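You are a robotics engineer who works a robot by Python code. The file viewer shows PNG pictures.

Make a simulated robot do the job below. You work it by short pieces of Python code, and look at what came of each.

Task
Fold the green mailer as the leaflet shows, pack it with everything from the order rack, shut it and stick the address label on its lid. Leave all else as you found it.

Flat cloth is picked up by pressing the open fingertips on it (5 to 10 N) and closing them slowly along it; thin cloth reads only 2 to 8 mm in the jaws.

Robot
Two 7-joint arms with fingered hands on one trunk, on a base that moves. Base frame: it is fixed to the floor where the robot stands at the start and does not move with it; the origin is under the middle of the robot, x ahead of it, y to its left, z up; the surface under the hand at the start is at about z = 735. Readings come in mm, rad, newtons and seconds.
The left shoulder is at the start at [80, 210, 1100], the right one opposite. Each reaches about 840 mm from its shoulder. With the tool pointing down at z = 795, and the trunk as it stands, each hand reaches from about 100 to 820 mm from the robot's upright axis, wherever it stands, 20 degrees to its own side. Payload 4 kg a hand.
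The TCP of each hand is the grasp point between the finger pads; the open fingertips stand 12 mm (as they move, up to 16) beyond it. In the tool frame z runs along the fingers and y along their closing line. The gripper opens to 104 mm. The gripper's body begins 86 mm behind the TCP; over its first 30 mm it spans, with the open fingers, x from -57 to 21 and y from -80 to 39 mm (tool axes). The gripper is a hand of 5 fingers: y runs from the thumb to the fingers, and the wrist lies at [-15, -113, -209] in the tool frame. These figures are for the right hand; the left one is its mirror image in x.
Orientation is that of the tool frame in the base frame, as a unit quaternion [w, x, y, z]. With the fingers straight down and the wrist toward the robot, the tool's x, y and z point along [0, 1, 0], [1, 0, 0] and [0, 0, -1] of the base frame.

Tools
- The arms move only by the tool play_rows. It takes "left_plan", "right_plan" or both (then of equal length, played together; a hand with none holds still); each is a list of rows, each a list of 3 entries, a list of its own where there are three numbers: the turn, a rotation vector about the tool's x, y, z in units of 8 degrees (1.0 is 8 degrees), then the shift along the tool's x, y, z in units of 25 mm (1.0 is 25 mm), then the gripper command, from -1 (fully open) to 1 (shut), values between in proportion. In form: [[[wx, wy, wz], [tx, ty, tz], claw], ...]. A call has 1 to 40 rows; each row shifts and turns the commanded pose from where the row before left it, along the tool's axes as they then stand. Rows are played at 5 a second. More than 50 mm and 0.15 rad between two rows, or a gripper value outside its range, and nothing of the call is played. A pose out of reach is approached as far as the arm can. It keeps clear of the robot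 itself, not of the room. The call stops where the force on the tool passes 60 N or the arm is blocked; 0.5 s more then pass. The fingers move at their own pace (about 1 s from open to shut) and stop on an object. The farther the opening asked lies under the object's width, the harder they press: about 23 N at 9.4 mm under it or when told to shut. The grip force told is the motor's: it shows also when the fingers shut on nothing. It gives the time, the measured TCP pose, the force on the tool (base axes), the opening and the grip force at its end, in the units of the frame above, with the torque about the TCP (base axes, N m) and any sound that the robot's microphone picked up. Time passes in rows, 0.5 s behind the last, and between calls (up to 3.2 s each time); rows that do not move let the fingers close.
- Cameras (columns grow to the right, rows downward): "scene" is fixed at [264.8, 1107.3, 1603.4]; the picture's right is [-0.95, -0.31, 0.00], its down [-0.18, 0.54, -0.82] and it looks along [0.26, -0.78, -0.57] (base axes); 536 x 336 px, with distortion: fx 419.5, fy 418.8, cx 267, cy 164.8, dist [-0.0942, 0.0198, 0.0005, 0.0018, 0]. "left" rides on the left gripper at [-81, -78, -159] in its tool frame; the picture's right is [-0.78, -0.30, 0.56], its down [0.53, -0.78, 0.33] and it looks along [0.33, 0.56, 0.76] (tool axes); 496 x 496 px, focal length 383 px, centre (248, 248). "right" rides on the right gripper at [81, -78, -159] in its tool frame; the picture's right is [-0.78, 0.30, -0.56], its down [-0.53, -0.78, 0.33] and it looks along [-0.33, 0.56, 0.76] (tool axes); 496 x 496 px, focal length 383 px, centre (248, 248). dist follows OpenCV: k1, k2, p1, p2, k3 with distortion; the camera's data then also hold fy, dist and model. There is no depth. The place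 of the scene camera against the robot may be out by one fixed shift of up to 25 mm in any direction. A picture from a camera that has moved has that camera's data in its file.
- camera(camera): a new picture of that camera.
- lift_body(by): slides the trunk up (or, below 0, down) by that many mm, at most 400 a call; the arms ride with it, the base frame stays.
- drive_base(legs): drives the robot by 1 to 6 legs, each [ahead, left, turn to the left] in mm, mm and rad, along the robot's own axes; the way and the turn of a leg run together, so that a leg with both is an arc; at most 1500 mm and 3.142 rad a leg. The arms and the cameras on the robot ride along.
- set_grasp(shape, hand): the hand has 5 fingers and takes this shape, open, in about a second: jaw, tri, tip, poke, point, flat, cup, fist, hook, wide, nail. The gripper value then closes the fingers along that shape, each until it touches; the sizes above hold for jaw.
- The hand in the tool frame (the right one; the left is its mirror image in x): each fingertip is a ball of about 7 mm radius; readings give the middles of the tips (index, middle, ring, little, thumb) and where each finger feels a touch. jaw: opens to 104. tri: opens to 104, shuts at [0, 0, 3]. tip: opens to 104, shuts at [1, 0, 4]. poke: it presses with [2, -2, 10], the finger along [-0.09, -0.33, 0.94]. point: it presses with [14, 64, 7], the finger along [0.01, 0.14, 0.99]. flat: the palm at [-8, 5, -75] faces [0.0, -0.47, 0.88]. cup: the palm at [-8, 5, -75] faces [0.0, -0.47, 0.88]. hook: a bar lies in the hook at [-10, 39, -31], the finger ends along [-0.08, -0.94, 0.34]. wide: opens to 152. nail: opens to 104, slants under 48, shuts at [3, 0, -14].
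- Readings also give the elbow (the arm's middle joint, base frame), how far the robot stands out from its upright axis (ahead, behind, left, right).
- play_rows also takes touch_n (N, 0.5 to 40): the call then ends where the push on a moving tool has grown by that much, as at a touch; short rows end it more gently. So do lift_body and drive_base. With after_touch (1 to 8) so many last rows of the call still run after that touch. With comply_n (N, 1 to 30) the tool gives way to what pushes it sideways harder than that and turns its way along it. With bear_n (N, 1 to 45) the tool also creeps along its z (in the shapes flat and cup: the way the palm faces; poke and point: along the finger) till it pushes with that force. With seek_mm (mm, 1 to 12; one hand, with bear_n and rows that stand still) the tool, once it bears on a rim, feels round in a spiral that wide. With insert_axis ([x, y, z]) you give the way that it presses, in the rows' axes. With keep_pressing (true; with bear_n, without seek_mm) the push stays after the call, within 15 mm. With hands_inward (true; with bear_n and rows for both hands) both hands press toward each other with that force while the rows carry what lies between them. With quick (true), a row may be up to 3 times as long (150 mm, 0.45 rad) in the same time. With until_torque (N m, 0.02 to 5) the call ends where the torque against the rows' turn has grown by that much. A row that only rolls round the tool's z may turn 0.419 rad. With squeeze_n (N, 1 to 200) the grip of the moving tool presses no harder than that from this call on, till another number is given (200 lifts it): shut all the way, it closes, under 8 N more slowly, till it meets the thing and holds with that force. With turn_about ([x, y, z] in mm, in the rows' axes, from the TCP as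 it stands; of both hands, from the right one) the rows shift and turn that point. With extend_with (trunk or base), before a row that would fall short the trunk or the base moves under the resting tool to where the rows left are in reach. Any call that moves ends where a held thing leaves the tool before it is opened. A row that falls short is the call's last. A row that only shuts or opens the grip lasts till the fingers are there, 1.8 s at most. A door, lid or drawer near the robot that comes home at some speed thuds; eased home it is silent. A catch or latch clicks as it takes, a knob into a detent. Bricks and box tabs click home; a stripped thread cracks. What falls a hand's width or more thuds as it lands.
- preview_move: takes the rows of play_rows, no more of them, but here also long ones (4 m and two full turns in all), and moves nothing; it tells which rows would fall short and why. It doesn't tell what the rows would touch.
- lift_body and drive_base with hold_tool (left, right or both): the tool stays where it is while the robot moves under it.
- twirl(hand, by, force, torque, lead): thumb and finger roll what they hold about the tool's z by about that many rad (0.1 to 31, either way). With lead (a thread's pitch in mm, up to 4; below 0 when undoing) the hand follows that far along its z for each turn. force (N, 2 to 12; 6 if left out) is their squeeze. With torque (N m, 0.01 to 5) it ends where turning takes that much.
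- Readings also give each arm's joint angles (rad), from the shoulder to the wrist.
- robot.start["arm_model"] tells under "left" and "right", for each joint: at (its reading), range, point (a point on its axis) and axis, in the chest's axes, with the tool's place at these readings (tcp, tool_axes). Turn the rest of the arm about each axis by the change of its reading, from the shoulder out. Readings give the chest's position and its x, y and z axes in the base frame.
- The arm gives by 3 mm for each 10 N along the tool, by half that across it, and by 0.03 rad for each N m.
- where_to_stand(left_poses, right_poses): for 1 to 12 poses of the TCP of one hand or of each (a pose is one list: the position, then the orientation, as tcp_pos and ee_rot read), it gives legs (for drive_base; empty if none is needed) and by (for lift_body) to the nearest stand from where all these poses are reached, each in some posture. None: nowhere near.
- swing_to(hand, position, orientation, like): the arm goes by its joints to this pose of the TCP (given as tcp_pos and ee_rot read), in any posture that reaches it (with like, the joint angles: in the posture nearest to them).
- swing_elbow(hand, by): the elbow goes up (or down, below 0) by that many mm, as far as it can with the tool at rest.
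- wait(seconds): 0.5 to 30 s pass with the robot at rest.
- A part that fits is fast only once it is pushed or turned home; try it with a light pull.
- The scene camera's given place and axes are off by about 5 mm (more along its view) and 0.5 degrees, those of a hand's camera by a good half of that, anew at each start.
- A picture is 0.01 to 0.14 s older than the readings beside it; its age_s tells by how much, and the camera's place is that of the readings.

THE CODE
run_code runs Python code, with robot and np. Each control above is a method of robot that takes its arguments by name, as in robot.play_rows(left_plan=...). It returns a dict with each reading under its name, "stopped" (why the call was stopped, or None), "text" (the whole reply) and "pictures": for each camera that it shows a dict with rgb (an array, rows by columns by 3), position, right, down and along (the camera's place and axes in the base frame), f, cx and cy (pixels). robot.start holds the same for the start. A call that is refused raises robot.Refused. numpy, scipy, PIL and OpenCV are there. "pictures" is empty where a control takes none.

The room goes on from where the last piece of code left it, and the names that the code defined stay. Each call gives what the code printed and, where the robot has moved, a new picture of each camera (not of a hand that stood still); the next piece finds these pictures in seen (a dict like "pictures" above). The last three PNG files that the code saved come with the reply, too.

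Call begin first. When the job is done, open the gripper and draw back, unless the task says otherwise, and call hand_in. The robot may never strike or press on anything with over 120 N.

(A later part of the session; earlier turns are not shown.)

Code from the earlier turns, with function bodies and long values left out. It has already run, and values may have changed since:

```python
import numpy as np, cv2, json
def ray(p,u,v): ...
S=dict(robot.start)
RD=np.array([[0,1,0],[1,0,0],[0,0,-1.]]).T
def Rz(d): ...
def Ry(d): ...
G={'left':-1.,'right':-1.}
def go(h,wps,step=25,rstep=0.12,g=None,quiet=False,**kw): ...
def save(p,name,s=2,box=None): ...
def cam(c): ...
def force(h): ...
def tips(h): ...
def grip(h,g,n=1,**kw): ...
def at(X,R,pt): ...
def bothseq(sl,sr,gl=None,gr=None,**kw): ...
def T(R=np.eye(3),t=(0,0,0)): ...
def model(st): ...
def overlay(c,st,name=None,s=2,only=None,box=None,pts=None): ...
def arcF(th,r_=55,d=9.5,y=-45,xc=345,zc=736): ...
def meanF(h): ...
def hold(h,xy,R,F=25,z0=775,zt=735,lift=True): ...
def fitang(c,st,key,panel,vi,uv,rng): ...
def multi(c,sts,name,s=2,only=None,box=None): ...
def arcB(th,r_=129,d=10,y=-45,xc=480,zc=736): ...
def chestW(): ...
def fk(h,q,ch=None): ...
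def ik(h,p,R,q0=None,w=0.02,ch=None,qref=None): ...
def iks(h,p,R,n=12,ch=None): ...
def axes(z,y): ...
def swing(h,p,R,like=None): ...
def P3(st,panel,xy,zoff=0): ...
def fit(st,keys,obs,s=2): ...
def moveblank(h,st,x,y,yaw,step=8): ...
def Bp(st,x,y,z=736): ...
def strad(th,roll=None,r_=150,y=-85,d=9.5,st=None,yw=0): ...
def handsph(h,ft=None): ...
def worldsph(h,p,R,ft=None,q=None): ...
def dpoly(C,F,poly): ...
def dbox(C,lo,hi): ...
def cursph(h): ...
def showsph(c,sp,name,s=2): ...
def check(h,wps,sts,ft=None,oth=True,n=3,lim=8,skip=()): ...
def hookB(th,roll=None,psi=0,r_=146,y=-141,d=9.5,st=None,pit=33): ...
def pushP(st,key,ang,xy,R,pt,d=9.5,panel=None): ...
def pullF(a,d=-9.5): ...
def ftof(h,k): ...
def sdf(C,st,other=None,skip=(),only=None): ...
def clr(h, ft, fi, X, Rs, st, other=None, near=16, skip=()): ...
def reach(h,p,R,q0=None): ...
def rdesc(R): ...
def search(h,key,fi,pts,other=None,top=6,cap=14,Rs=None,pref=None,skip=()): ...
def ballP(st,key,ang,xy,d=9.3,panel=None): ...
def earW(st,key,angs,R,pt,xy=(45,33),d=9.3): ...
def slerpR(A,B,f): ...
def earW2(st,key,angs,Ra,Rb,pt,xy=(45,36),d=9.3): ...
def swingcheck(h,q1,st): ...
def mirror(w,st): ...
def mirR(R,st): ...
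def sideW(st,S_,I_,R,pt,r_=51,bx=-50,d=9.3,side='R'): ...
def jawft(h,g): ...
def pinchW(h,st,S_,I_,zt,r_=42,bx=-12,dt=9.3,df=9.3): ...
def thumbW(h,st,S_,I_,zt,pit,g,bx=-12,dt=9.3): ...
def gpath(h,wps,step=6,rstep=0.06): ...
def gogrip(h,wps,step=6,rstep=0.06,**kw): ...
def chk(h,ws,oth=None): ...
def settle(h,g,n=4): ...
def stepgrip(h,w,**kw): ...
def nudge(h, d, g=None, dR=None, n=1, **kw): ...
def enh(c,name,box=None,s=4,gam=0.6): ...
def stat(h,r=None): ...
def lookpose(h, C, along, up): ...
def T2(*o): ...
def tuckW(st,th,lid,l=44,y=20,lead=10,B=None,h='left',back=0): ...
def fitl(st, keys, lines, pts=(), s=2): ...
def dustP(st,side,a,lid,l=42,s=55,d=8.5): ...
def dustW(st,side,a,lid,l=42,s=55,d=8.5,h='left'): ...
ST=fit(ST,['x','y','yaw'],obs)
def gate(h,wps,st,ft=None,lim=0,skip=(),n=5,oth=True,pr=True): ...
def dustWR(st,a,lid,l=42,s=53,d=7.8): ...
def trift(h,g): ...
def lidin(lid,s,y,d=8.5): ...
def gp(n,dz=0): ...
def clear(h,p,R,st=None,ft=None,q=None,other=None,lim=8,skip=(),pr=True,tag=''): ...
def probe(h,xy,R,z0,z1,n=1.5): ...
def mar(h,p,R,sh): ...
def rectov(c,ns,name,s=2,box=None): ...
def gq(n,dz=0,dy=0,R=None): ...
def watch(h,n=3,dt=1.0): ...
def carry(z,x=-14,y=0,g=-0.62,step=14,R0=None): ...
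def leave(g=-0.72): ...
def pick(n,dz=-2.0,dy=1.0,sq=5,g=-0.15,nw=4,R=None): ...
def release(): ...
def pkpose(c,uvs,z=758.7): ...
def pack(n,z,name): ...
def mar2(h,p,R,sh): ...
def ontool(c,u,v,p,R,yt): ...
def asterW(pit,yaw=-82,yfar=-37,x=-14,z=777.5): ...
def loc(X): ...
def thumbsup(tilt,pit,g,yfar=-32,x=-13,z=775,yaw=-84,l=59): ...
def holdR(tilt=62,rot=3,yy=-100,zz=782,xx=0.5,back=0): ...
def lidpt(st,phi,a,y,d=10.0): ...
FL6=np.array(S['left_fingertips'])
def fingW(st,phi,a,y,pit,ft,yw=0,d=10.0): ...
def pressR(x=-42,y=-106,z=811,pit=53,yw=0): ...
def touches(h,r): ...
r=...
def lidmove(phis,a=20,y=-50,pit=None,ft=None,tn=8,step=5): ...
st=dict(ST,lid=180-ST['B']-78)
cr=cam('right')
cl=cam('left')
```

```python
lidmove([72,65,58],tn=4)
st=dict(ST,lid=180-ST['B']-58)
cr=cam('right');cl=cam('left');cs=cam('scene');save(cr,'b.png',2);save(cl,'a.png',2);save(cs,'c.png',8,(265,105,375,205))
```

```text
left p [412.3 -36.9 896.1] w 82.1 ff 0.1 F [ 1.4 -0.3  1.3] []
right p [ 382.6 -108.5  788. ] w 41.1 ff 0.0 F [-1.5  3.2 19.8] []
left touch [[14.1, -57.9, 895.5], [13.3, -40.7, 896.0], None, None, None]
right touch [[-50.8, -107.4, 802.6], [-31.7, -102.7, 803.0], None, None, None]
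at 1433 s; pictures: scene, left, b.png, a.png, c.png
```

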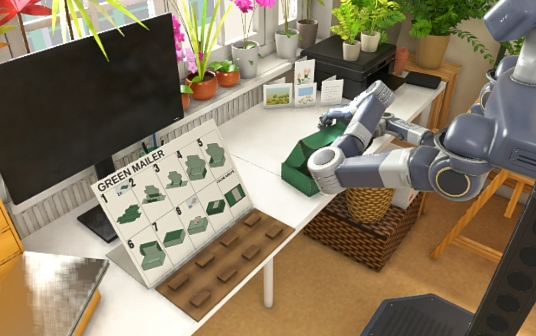

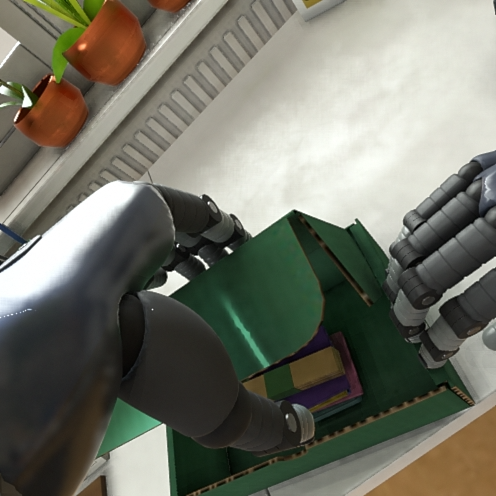

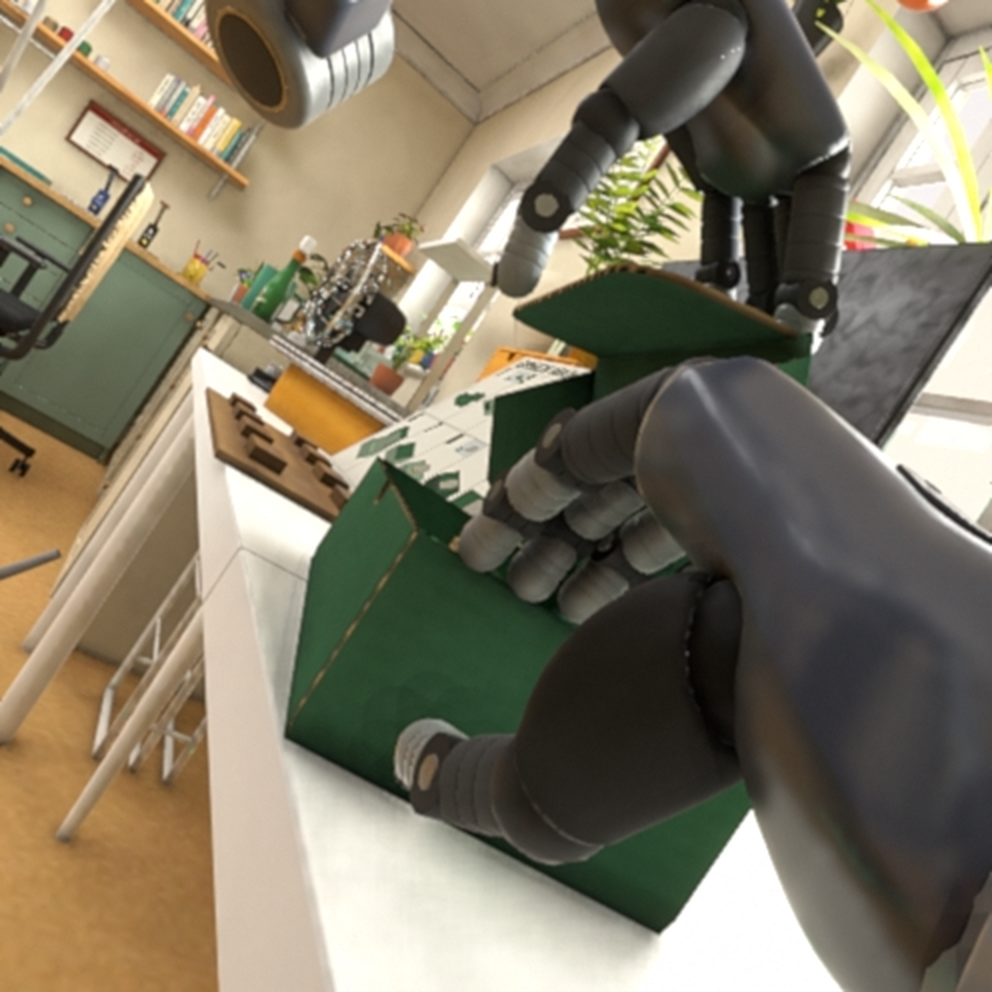

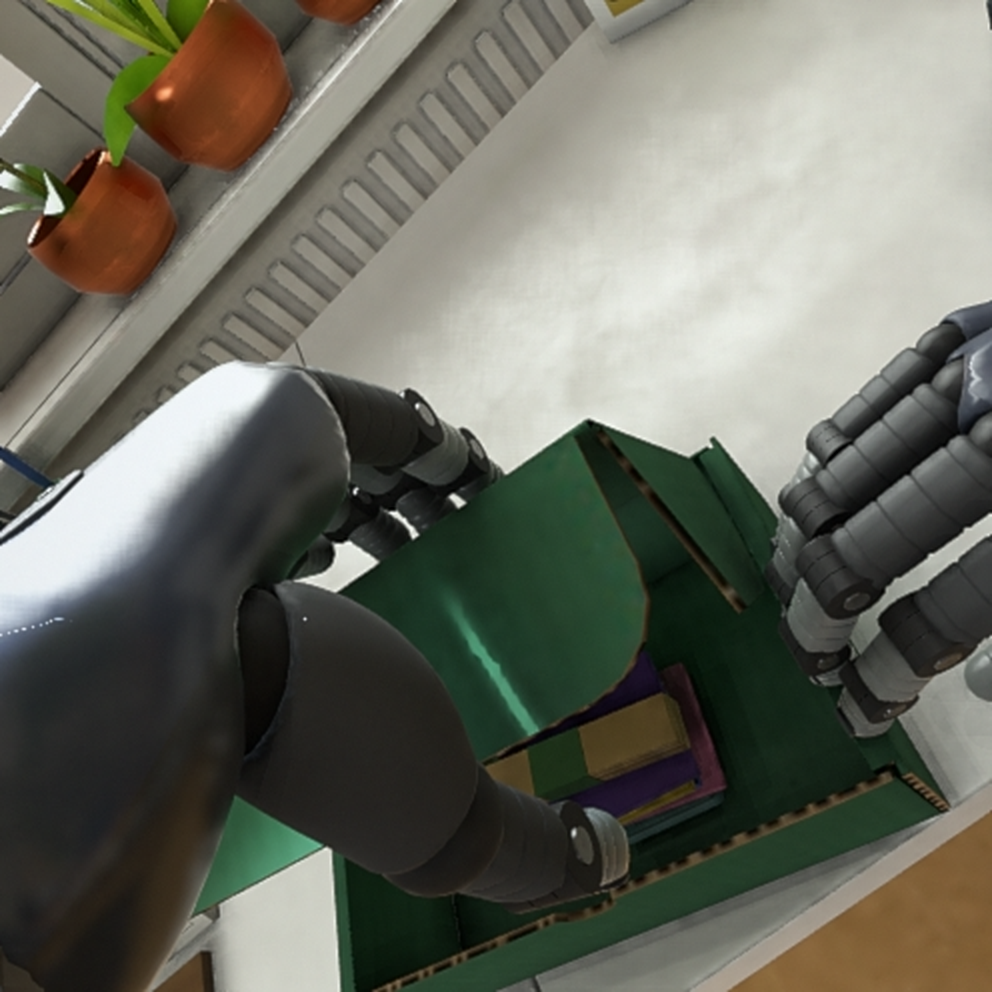

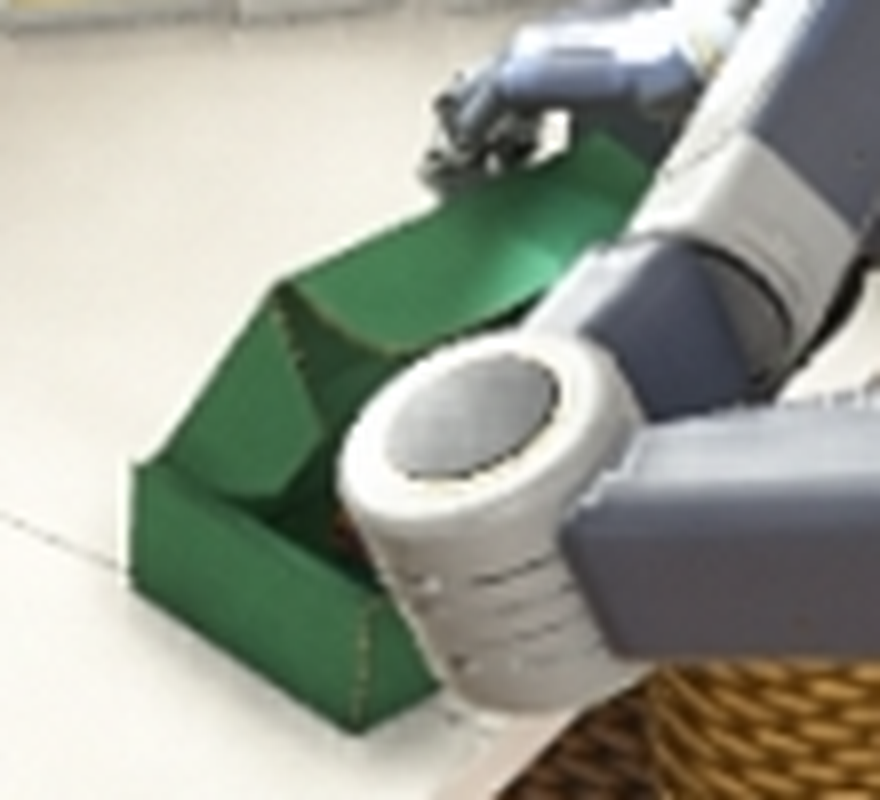

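```python
ST['B']=90
s=lidmove([52,46],tn=3,step=4)
if not s:s=lidmove([40,34],tn=3,step=4)
st=dict(ST,lid=180-ST['B']-34)
cr=cam('right');cl=cam('left');cs=cam('scene');overlay(cr,st,s=2,only=['tuck','lid','F','DR']).save('b.png');overlay(cl,st,s=2,only=['tuck','lid','F','DR']).save('a.png');save(cs,'c.png',8,(265,105,375,205))
```

```text
left p [393.5 -32.6 884.5] w 82.4 ff 0.1 F [ 1.6 -0.1  1.8] []
right p [ 383.4 -108.5  787.8] w 41.5 ff 0.0 F [-1.2  3.3 19.9] []
left touch [[-4.0, -57.8, 882.1], [-4.8, -40.5, 883.0], None, None, None]
right touch [[-50.3, -107.9, 802.9], [-31.4, -103.3, 802.9], None, None, None]
left p [374.3 -30.3 868.2] w 83.1 ff 0.0 F [-0.2 -0.1  1.3] []
right p [ 383.5 -108.5  787.6] w 42.0 ff 0.1 F [-0.5  2.6 20.2] []
left touch [[-23.5, -59.6, 864.6], [-22.3, -41.4, 865.0], None, None, None]
right touch [[-50.3, -107.5, 802.0], [-31.0, -103.7, 801.9], None, None, None]
at 1439 s; pictures: scene, left, b.png, a.png, c.png
```

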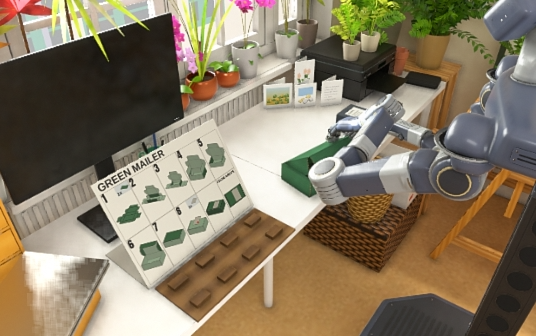

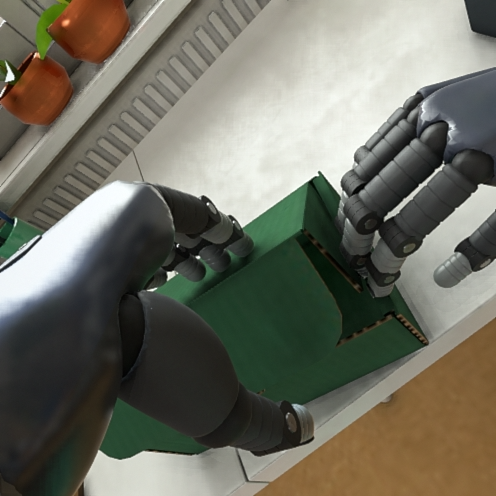

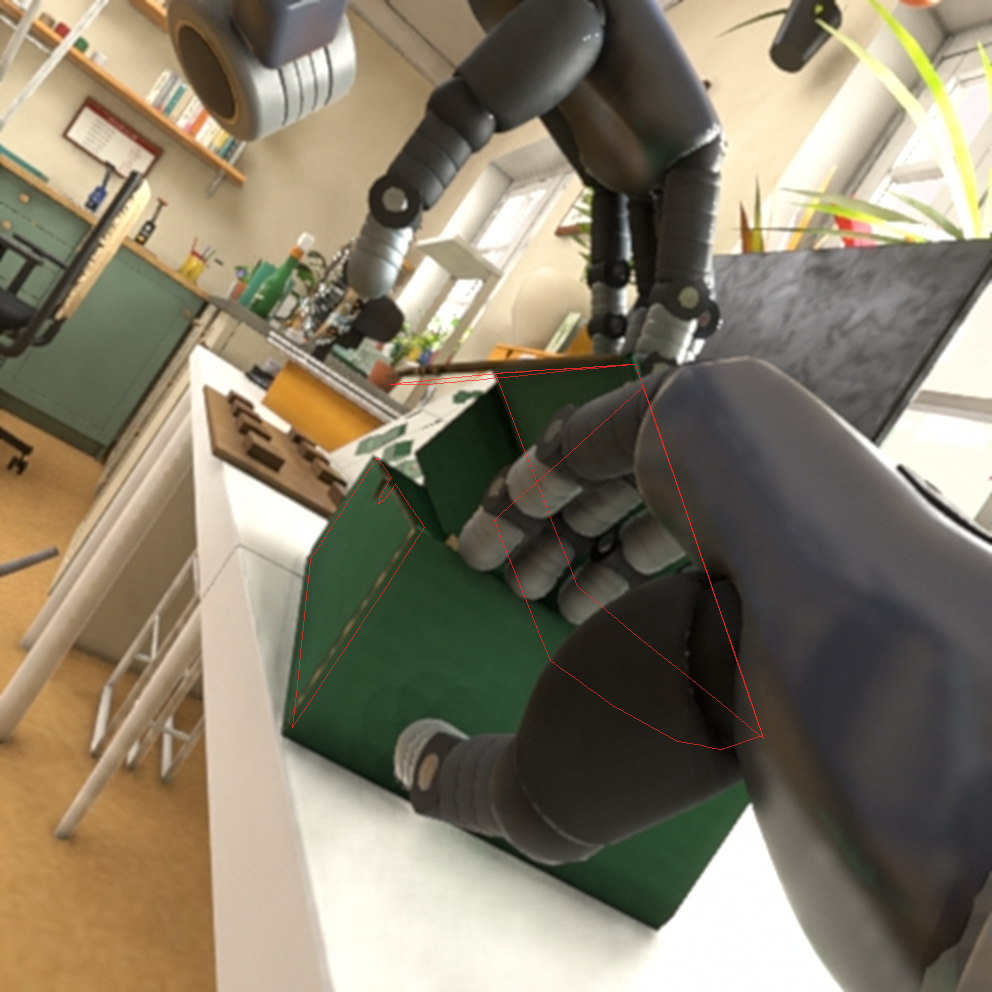

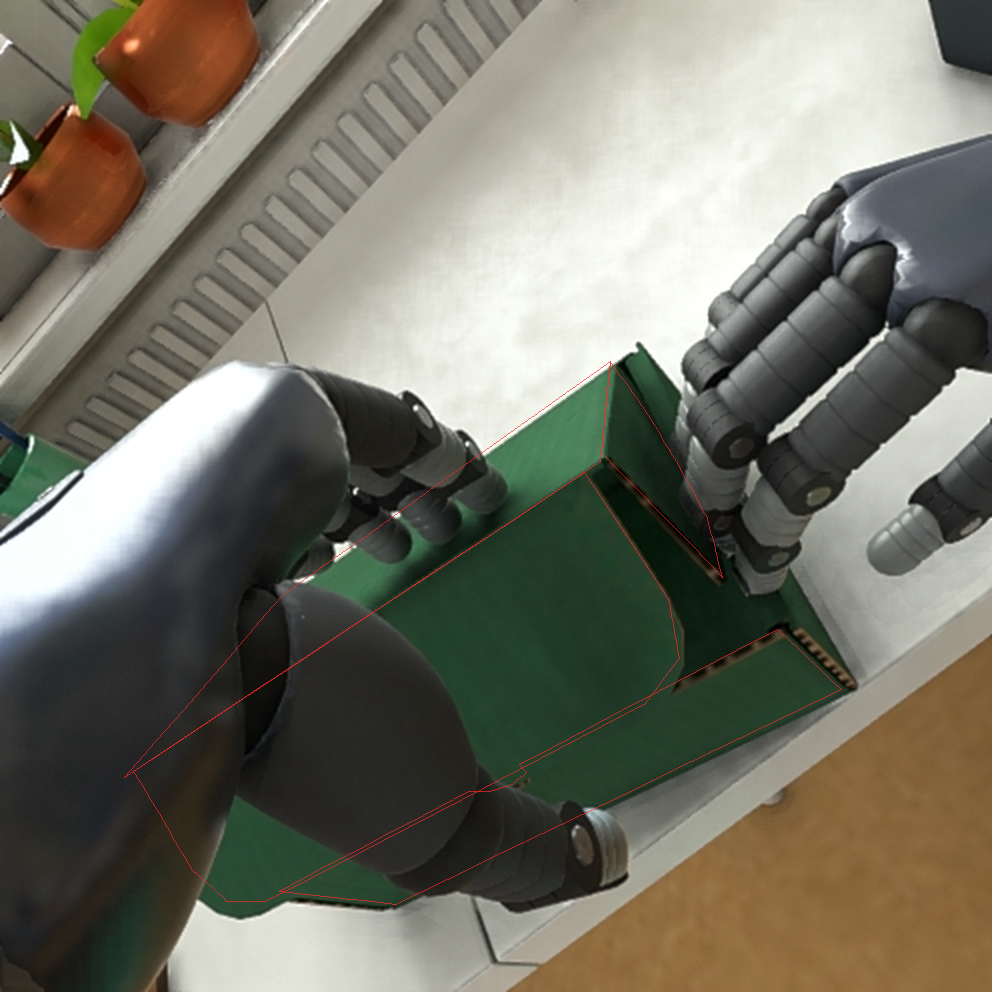

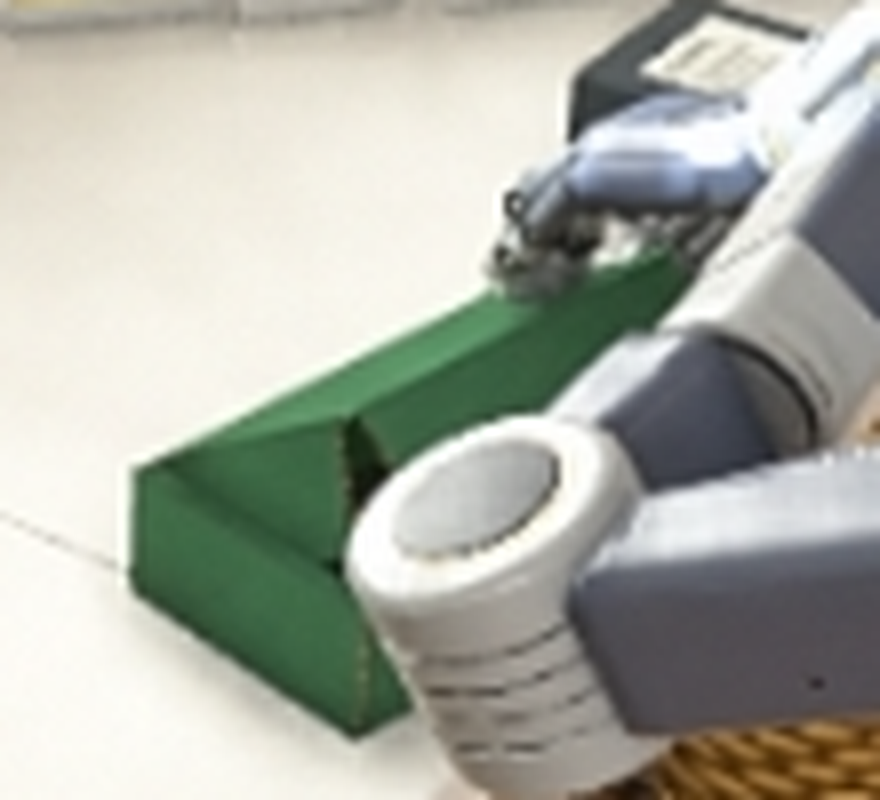

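```python
ST['tuck']=72
for g in (-0.42,-0.24,-0.07,0.1):
    (p_,R_),_=fingW(ST,34,20,-50,6,jawft('left',g));r=go('left',[(p_,R_,g)],step=8,quiet=True)
r=grip('left',0.1,3);stat('left',r);touches('left',r);FL1=np.array(S['left_fingertips']);print(np.round(FL1,1));print(np.array([loc(t) for t in tips('left')]).tolist())
from scipy.optimize import brentq
def cornerW(st,phi,th,l=36,y=-50,dt=10.2,df=10.0,ft=None,pr=False):
    ft=FL1 if ft is None else ft;f=(ft[0]+ft[1])/2;t=ft[4];v=(f-t)[1:];sep=np.linalg.norm(v)
    s_=dict(st,lid=180-st['B']-phi,tuck=th);F=model(s_)[0]
    Tb=(F['tuck']@np.array([l,y,-dt,1.]))[:3];Fb=lambda a:(F['lid']@np.array([129-a,y,-df,1.]))[:3]
    a=brentq(lambda a:np.linalg.norm(Fb(a)-Tb)-sep,0,90);d=Rz(-st['yaw'])@(Fb(a)-Tb)
    pit=np.degrees(np.arctan2(d[2],d[0])+np.arctan2(v[1],v[0]));R=Rz(st['yaw'])@Ry(-pit)@RD
    if pr:print('phi',phi,'th',th,'a %.1f pit %.1f'%(a,pit),'thumb',loc(Tb),'tip',loc((F['tuck']@np.array([58,0,0,1.]))[:3]),end=' ')
    return at(Fb(a),R,f),s_
q=S['left_joint angles'];oth=cursph('right')
for phi,th in [(33,72),(33,82),(32,92),(31,100),(27,101),(22,101)]:
    (p_,R_),s_=cornerW(dict(ST,B=88.5),phi,th,pr=True);k=ik('left',p_,R_,q,qref=np.array(q));q=k[0];print(round(k[4],2),end=' ');clear('left',p_,R_,s_,FL1,q,oth,8)
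```

```text
left p [394.2 -33.4 871.4] w 45.9 ff 0.1 F [ 1.9 -0.2  0.6] []
left touch [[-22.2, -58.3, 865.6], [-18.1, -39.0, 863.4], None, None, None]
[[ -5.4  30.7   4.7]
 [ 10.9  31.2   3.2]
 [ 27.5  31.9  -0.8]
 [ 41.9  32.2 -11.8]
 [  0.  -31.2   3.2]]
[[-16.9, -57.4, 870.1], [-16.7, -41.1, 871.7], [-16.5, -24.6, 875.9], [-17.5, -10.2, 886.9], [-78.6, -52.4, 864.8]]
phi 33 th 72 a 25.8 pit 9.1 thumb [-73.9 -50.  856.5] tip [-84.6   0.  834.7] 0.55  lid/index3:0 lid/middle3:2 lid/ring3:5 tuck/thumb3:1
phi 33 th 82 a 28.6 pit 13.1 thumb [-70.8 -50.  850.8] tip [-77.5   0.  827.5] 0.55  lid/index3:0 lid/middle3:2 lid/ring3:5 tuck/thumb3:1
phi 32 th 92 a 32.5 pit 16.9 thumb [-67.5 -50.  843.3] tip [-69.7   0.  819.1] 0.55  lid/index3:0 lid/middle3:2 lid/ring3:5 tuck/thumb3:1
phi 31 th 100 a 36.6 pit 19.1 thumb [-64.3 -50.  837.5] tip [-62.7   0.  813.3] 0.57  lid/index3:0 lid/middle3:2 lid/ring3:5 tuck/thumb3:1
phi 27 th 101 a 37.2 pit 23.2 thumb [-66.  -50.  827.7] tip [-62.2   0.  803.8] 0.69  lid/index3:0 lid/middle3:2 lid/ring3:5 tuck/thumb3:1
phi 22 th 101 a 37.2 pit 28.2 thumb [-67.8 -50.  815.9] tip [-62.    0.  792.4] 0.83  F/thumb3:6 lid/index3:0 lid/middle3:2 lid/ring3:5 tuck/thumb3:1
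at 1443 s; pictures: scene, left
```

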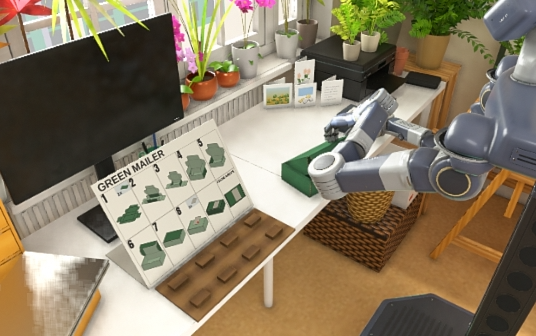

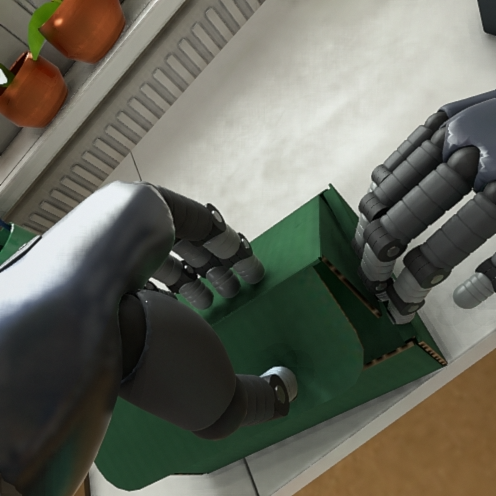

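```python
SB=dict(ST,B=88.5)
def cmove(seq,l=38,tn=None,step=3,st=None):
    st=SB if st is None else st
    w=[cornerW(st,ph,th,l)[0] for ph,th in seq];kw={'touch_n':tn} if tn else {}
    r=go('left',w,step=step,rstep=0.04,quiet=True,**kw);s=r['stopped'];r=grip('left',G['left'],3);stat('left',r);stat('right');touches('left',r)
    print(np.array([loc(t) for t in tips('left')[[0,1,4]]]).tolist())
    if s:print('STOP',s)
    s_=dict(st,lid=180-st['B']-seq[-1][0],tuck=seq[-1][1])
    global cr,cl
    cr=cam('right');cl=cam('left');overlay(cr,s_,s=5,only=['tuck','lid','F'],box=(140,140,330,320)).save('b.png');overlay(cl,s_,s=3,only=['tuck','lid','F'],box=(160,160,496,496)).save('a.png')
cmove([(33,70),(33,78),(31.5,86),(30,93)],tn=8)
```

```text
left p [399.1 -35.5 852.9] w 47.0 ff 0.1 F [-2.9  1.3  0.7] []
right p [ 383.5 -108.8  787.7] w 41.1 ff 0.0 F [ 0.9  1.7 17.2] []
left touch [None, None, None, None, [-65.8, -53.2, 835.1]]
[[-12.6, -58.9, 859.9], [-13.5, -43.1, 860.3], [-70.5, -53.5, 838.2]]
at 1446 s; pictures: scene, left, b.png, a.png
```

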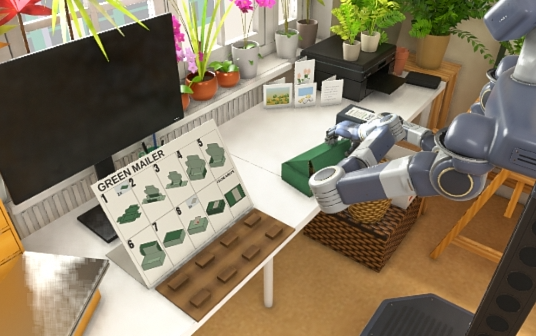

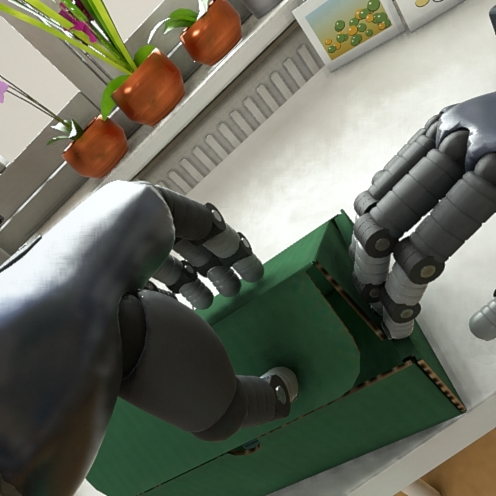

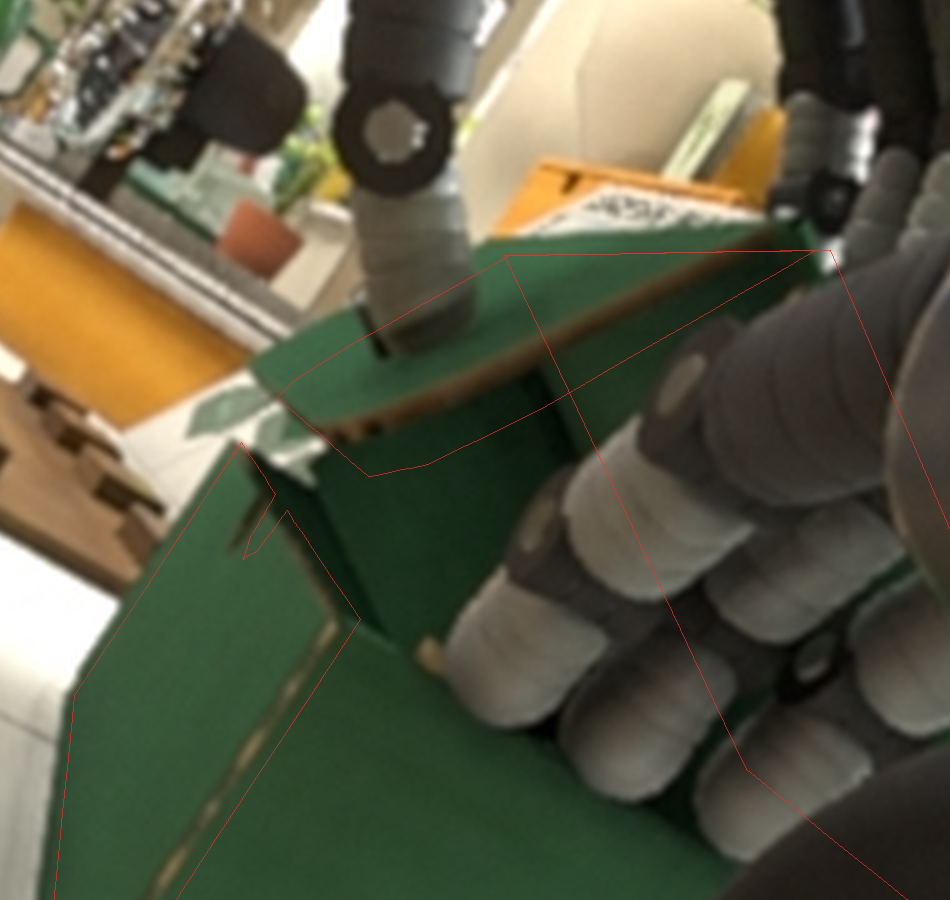

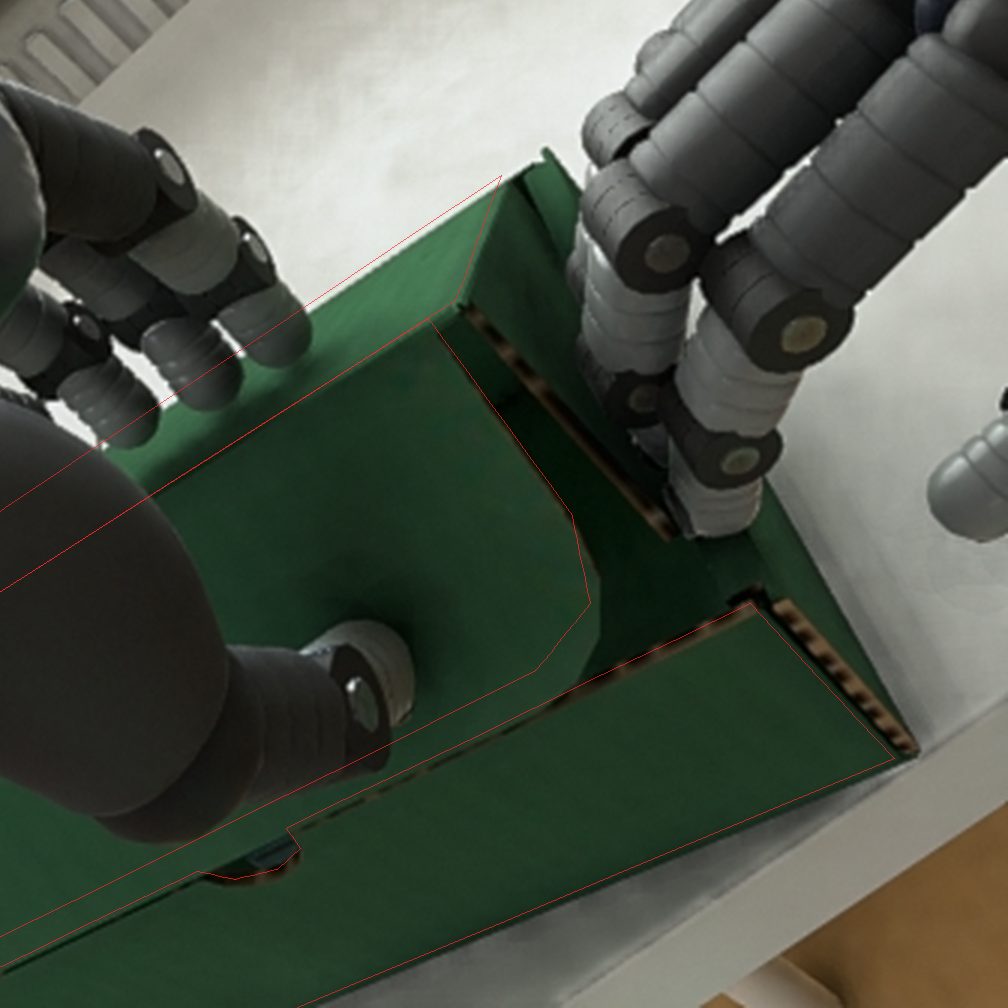

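```python
def ony(c,u,v,y,s=5,o=(140,140)):
    O,d=ray(c,u/s+o[0]-.5,v/s+o[1]-.5);Ol=Rz(-ST['yaw'])@(O-[ST['x'],ST['y'],0]);dl=Rz(-ST['yaw'])@d
    return np.round(Ol+dl*(y-Ol[1])/dl[1],1)
print('cam',loc(cr['position']),loc(cl['position']))
print('tipR',ony(cr,325,432,-72),'tipL',ony(cr,251,368,72),'lidcorner',ony(cr,800,222,-97),'wallR',ony(cr,335,625,-105),'wallL',ony(cr,236,443,105))
save(cr,'b.png',8,(170,170,310,285))
```

```text
cam [-108.8 -309.4  819.1] [-174.8 -134.1  973. ]
tipR [-77.  -72.  815.5] tipL [-76.8  72.  815.8] lidcorner [-48.  -97.  866.1] wallR [ -69.  -105.   799.1] wallL [-68.  105.  800.4]
at 1446 s; pictures: b.png
```

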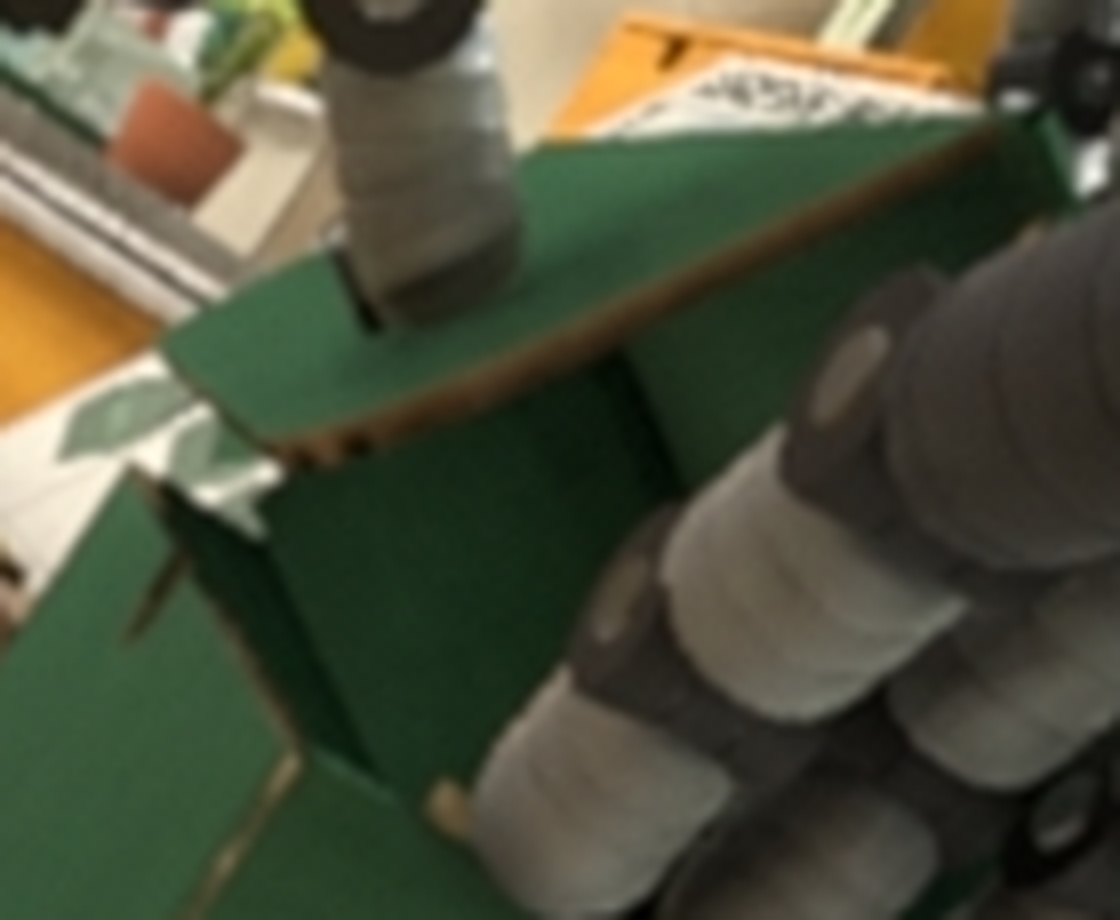

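```python
cmove([(29.5,97),(28.5,101)],tn=8,step=2)
save(cr,'b.png',8,(170,170,310,285))
```

```text
left p [403.1 -36.7 843.3] w 47.0 ff 0.1 F [-2.6  1.1  1.5] []
right p [ 383.  -108.9  787.7] w 40.7 ff 0.0 F [-0.1  2.  18.9] []
left touch [None, None, None, None, [-59.9, -54.1, 825.7]]
[[-8.6, -59.0, 851.7], [-9.7, -43.2, 852.1], [-66.6, -54.7, 827.6]]
at 1448 s; pictures: scene, left, a.png, b.png
```

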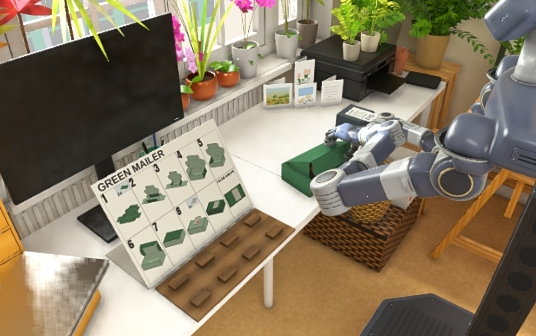

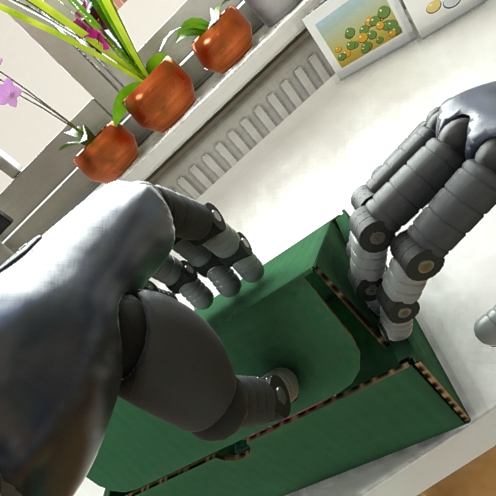

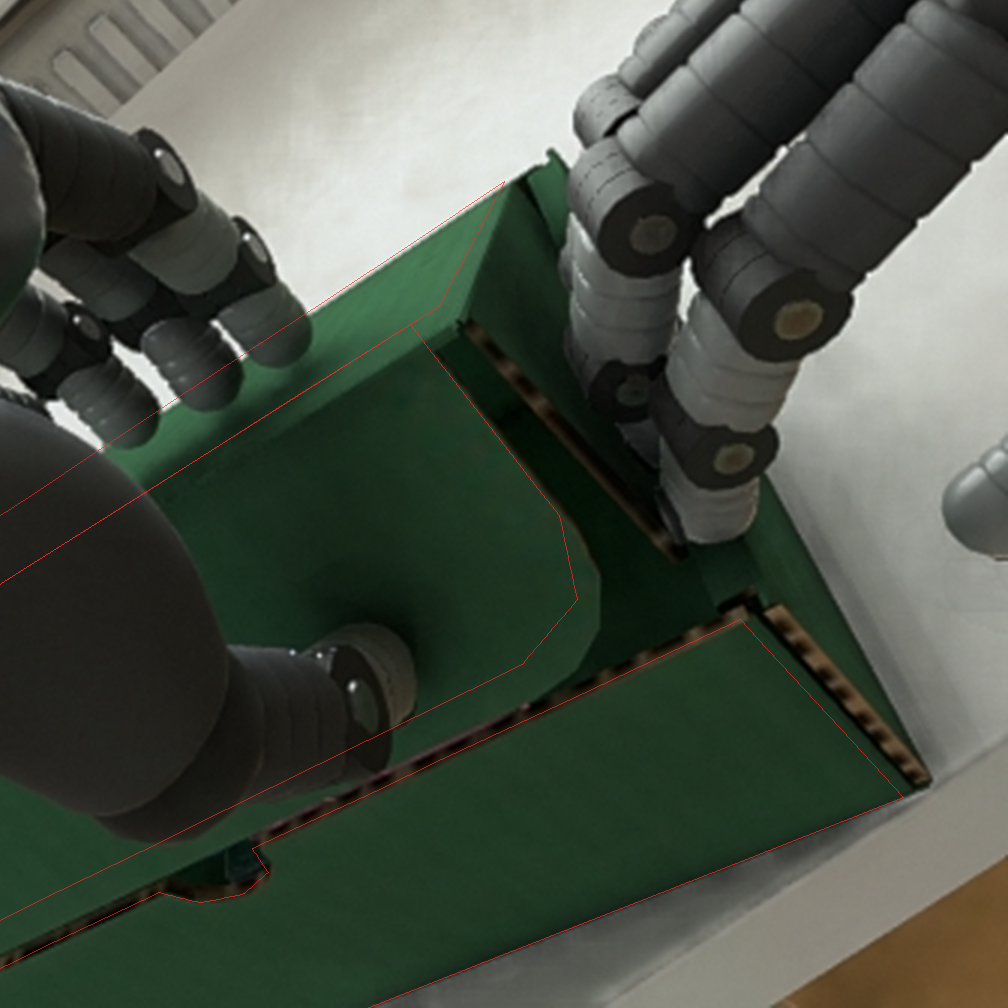

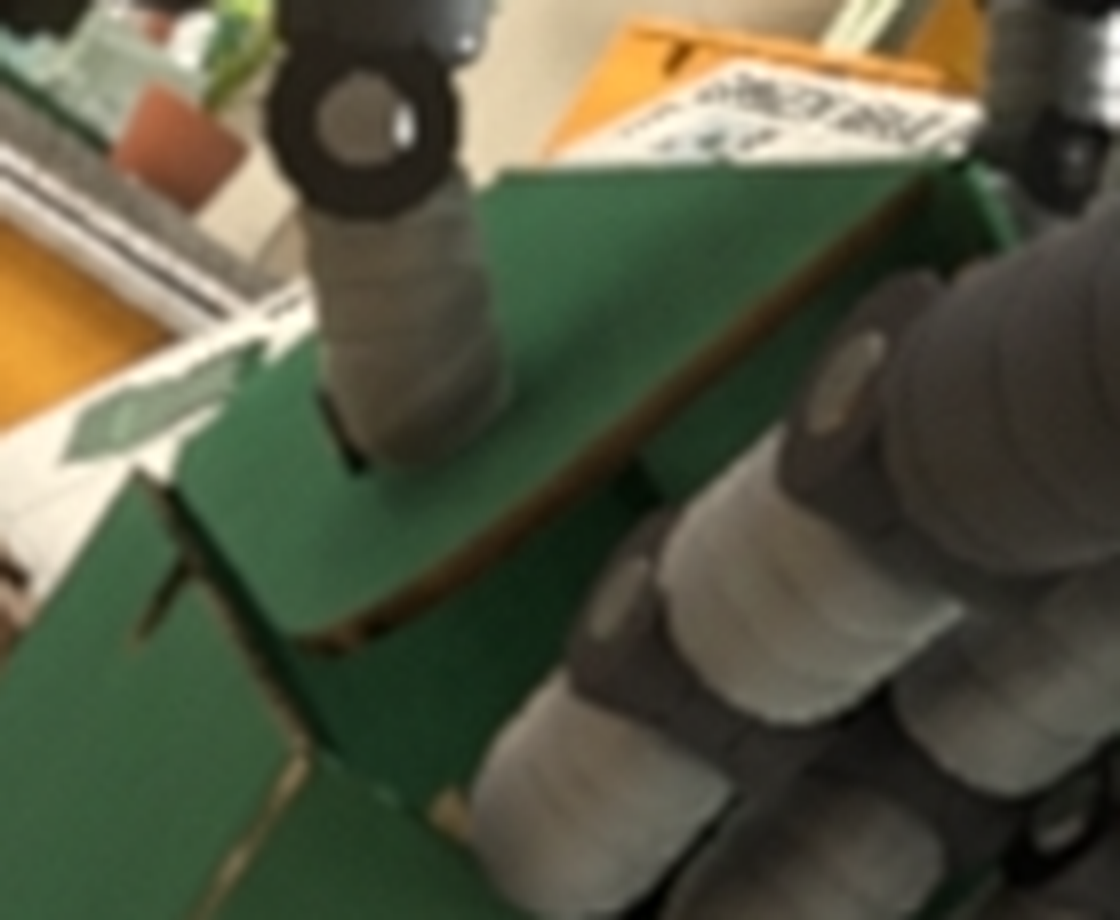

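```python
k=dict(s=8,o=(170,170))
print('tipR',ony(cr,288,633,-72,**k),'tipL',ony(cr,175,472,72,**k),'lidcorner',ony(cr,960,163,-97,**k),'wallR',ony(cr,305,755,-105,**k),'wallL',ony(cr,142,475,105,**k))
print('crease R',ony(cr,925,168,-92,**k),'crease L',ony(cr,497,172,97,**k))
save(cr,'b.png',14,(178,220,228,272))
```

```text
tipR [-69.2 -72.  803.9] tipL [-68.  72. 804.] lidcorner [-51.6 -97.  859.9] wallR [ -69.2 -105.   799.6] wallL [-67.9 105.  800. ]
crease R [-52.2 -92.  859. ] crease L [-51.6  97.  859.8]
at 1448 s; pictures: b.png
```

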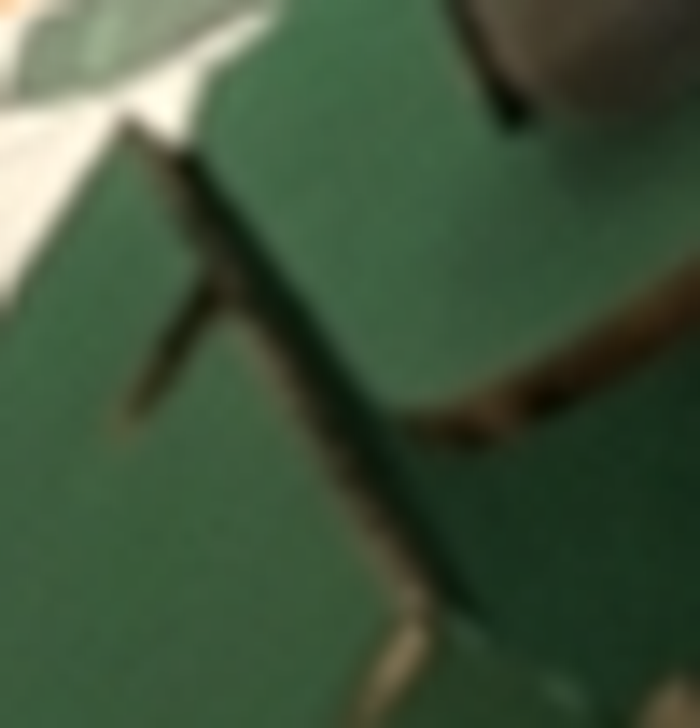

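```python
B_=Rz(ST['yaw'])
r=nudge('left',B_@np.array([1.4,0,-1.0]),n=2);r=nudge('left',B_@np.array([0.0,0,-2.0]),n=2);touches('left',r)
cr=cam('right');cl=cam('left');save(cr,'b.png',8,(170,170,310,285));save(cl,'a.png',3,(160,160,496,496))
```

```text
left p [404.6 -35.4 843. ] w 46.7 ff 0.0 F [-3.8 -0.1  2.6] []
left p [403.9 -37.  840.9] w 44.4 ff 0.1 F [-2.9  0.9  1.1] []
left touch [None, None, None, None, [-59.1, -53.9, 824.0]]
at 1449 s; pictures: scene, b.png, a.png
```

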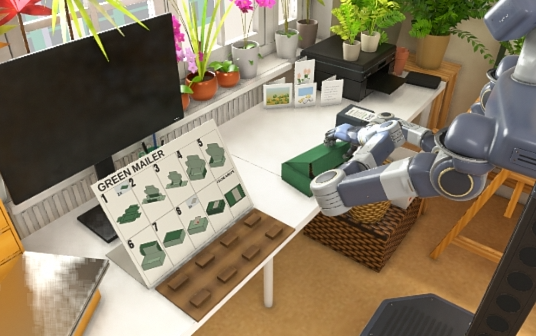

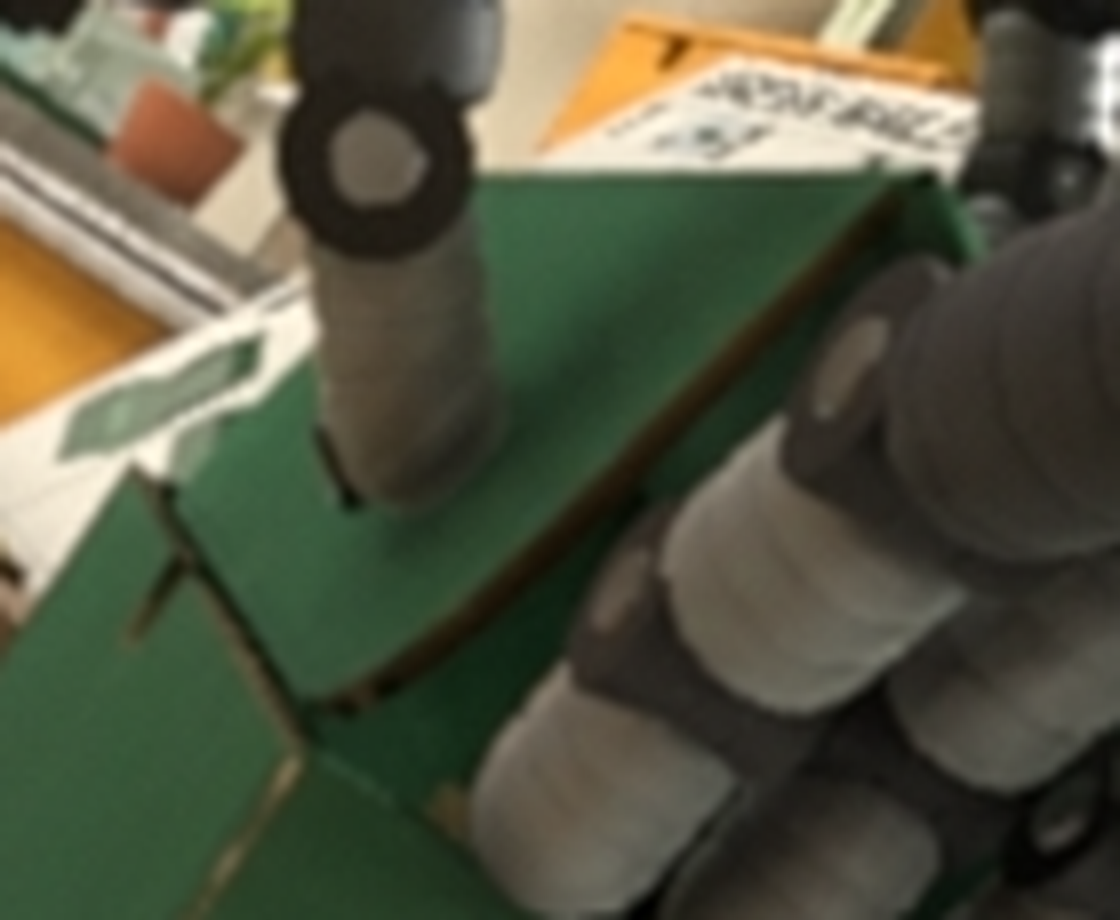

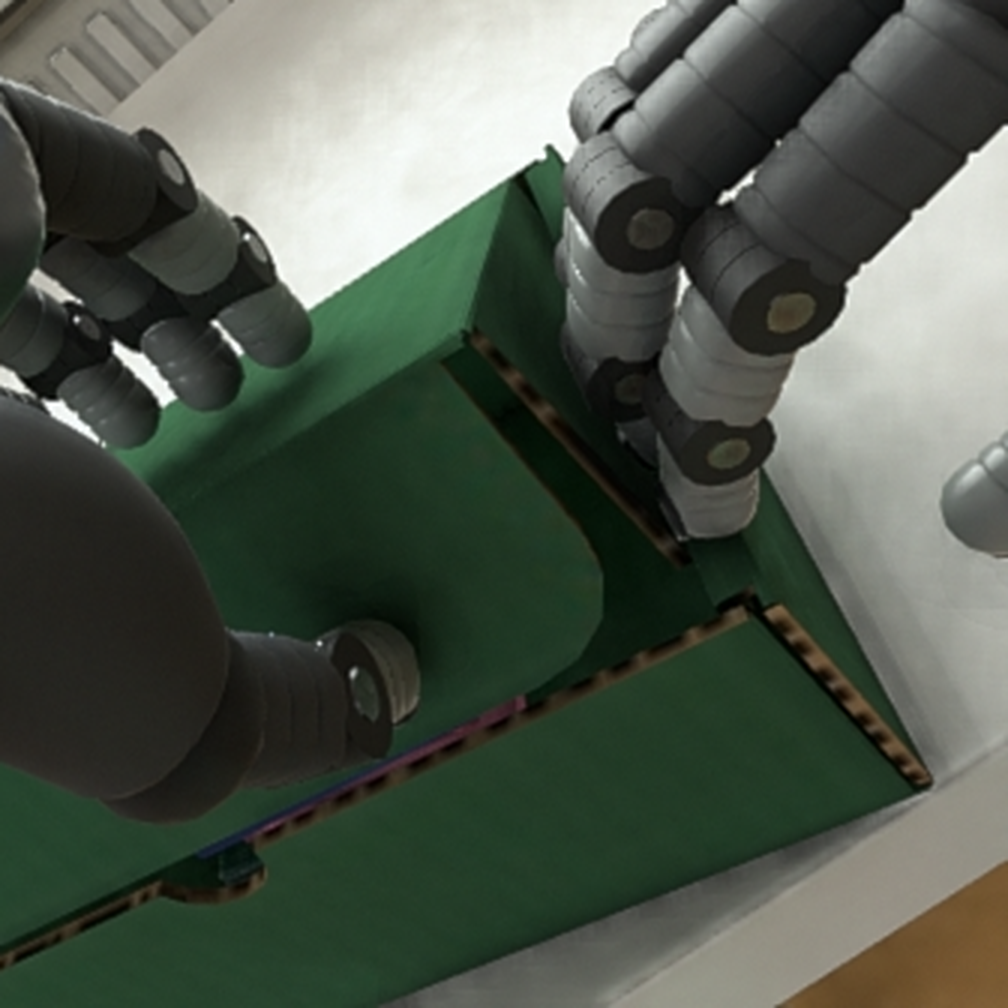

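```python
print('tipR',ony(cr,300,703,-72,**k),'lidcorner',ony(cr,925,177,-97,**k),'wallR',ony(cr,302,752,-105,**k))
r=nudge('left',B_@np.array([-0.9,0,-3.0]),n=2,touch_n=4);touches('left',r)
r=nudge('left',B_@np.array([-3.5,0,-6.0]),n=3,touch_n=4);touches('left',r);print(np.array([loc(t) for t in tips('left')[[0,1,4]]]).tolist())
cr=cam('right');cl=cam('left');save(cr,'b.png',8,(170,170,310,285));save(cl,'a.png',3,(160,160,496,496))
```

```text
tipR [-65.  -72.  799.8] lidcorner [-52.8 -97.  857.6] wallR [ -69.2 -105.   799.7]
left p [403.5 -36.1 839.1] w 46.1 ff 0.0 F [-3.3  0.8  2.6] []
left touch [None, None, None, None, [-59.2, -52.9, 823.1]]
left p [401.  -36.4 833.4] w 46.5 ff 0.1 F [-0.4 -0.7  2.6] []
left touch [[-12.5, -59.7, 837.3], [-9.5, -40.0, 836.4], None, None, [-60.6, -54.2, 815.5]]
[[-11.3, -58.2, 842.7], [-11.1, -42.6, 842.8], [-68.4, -53.9, 817.2]]
at 1451 s; pictures: scene, left, b.png, a.png
```

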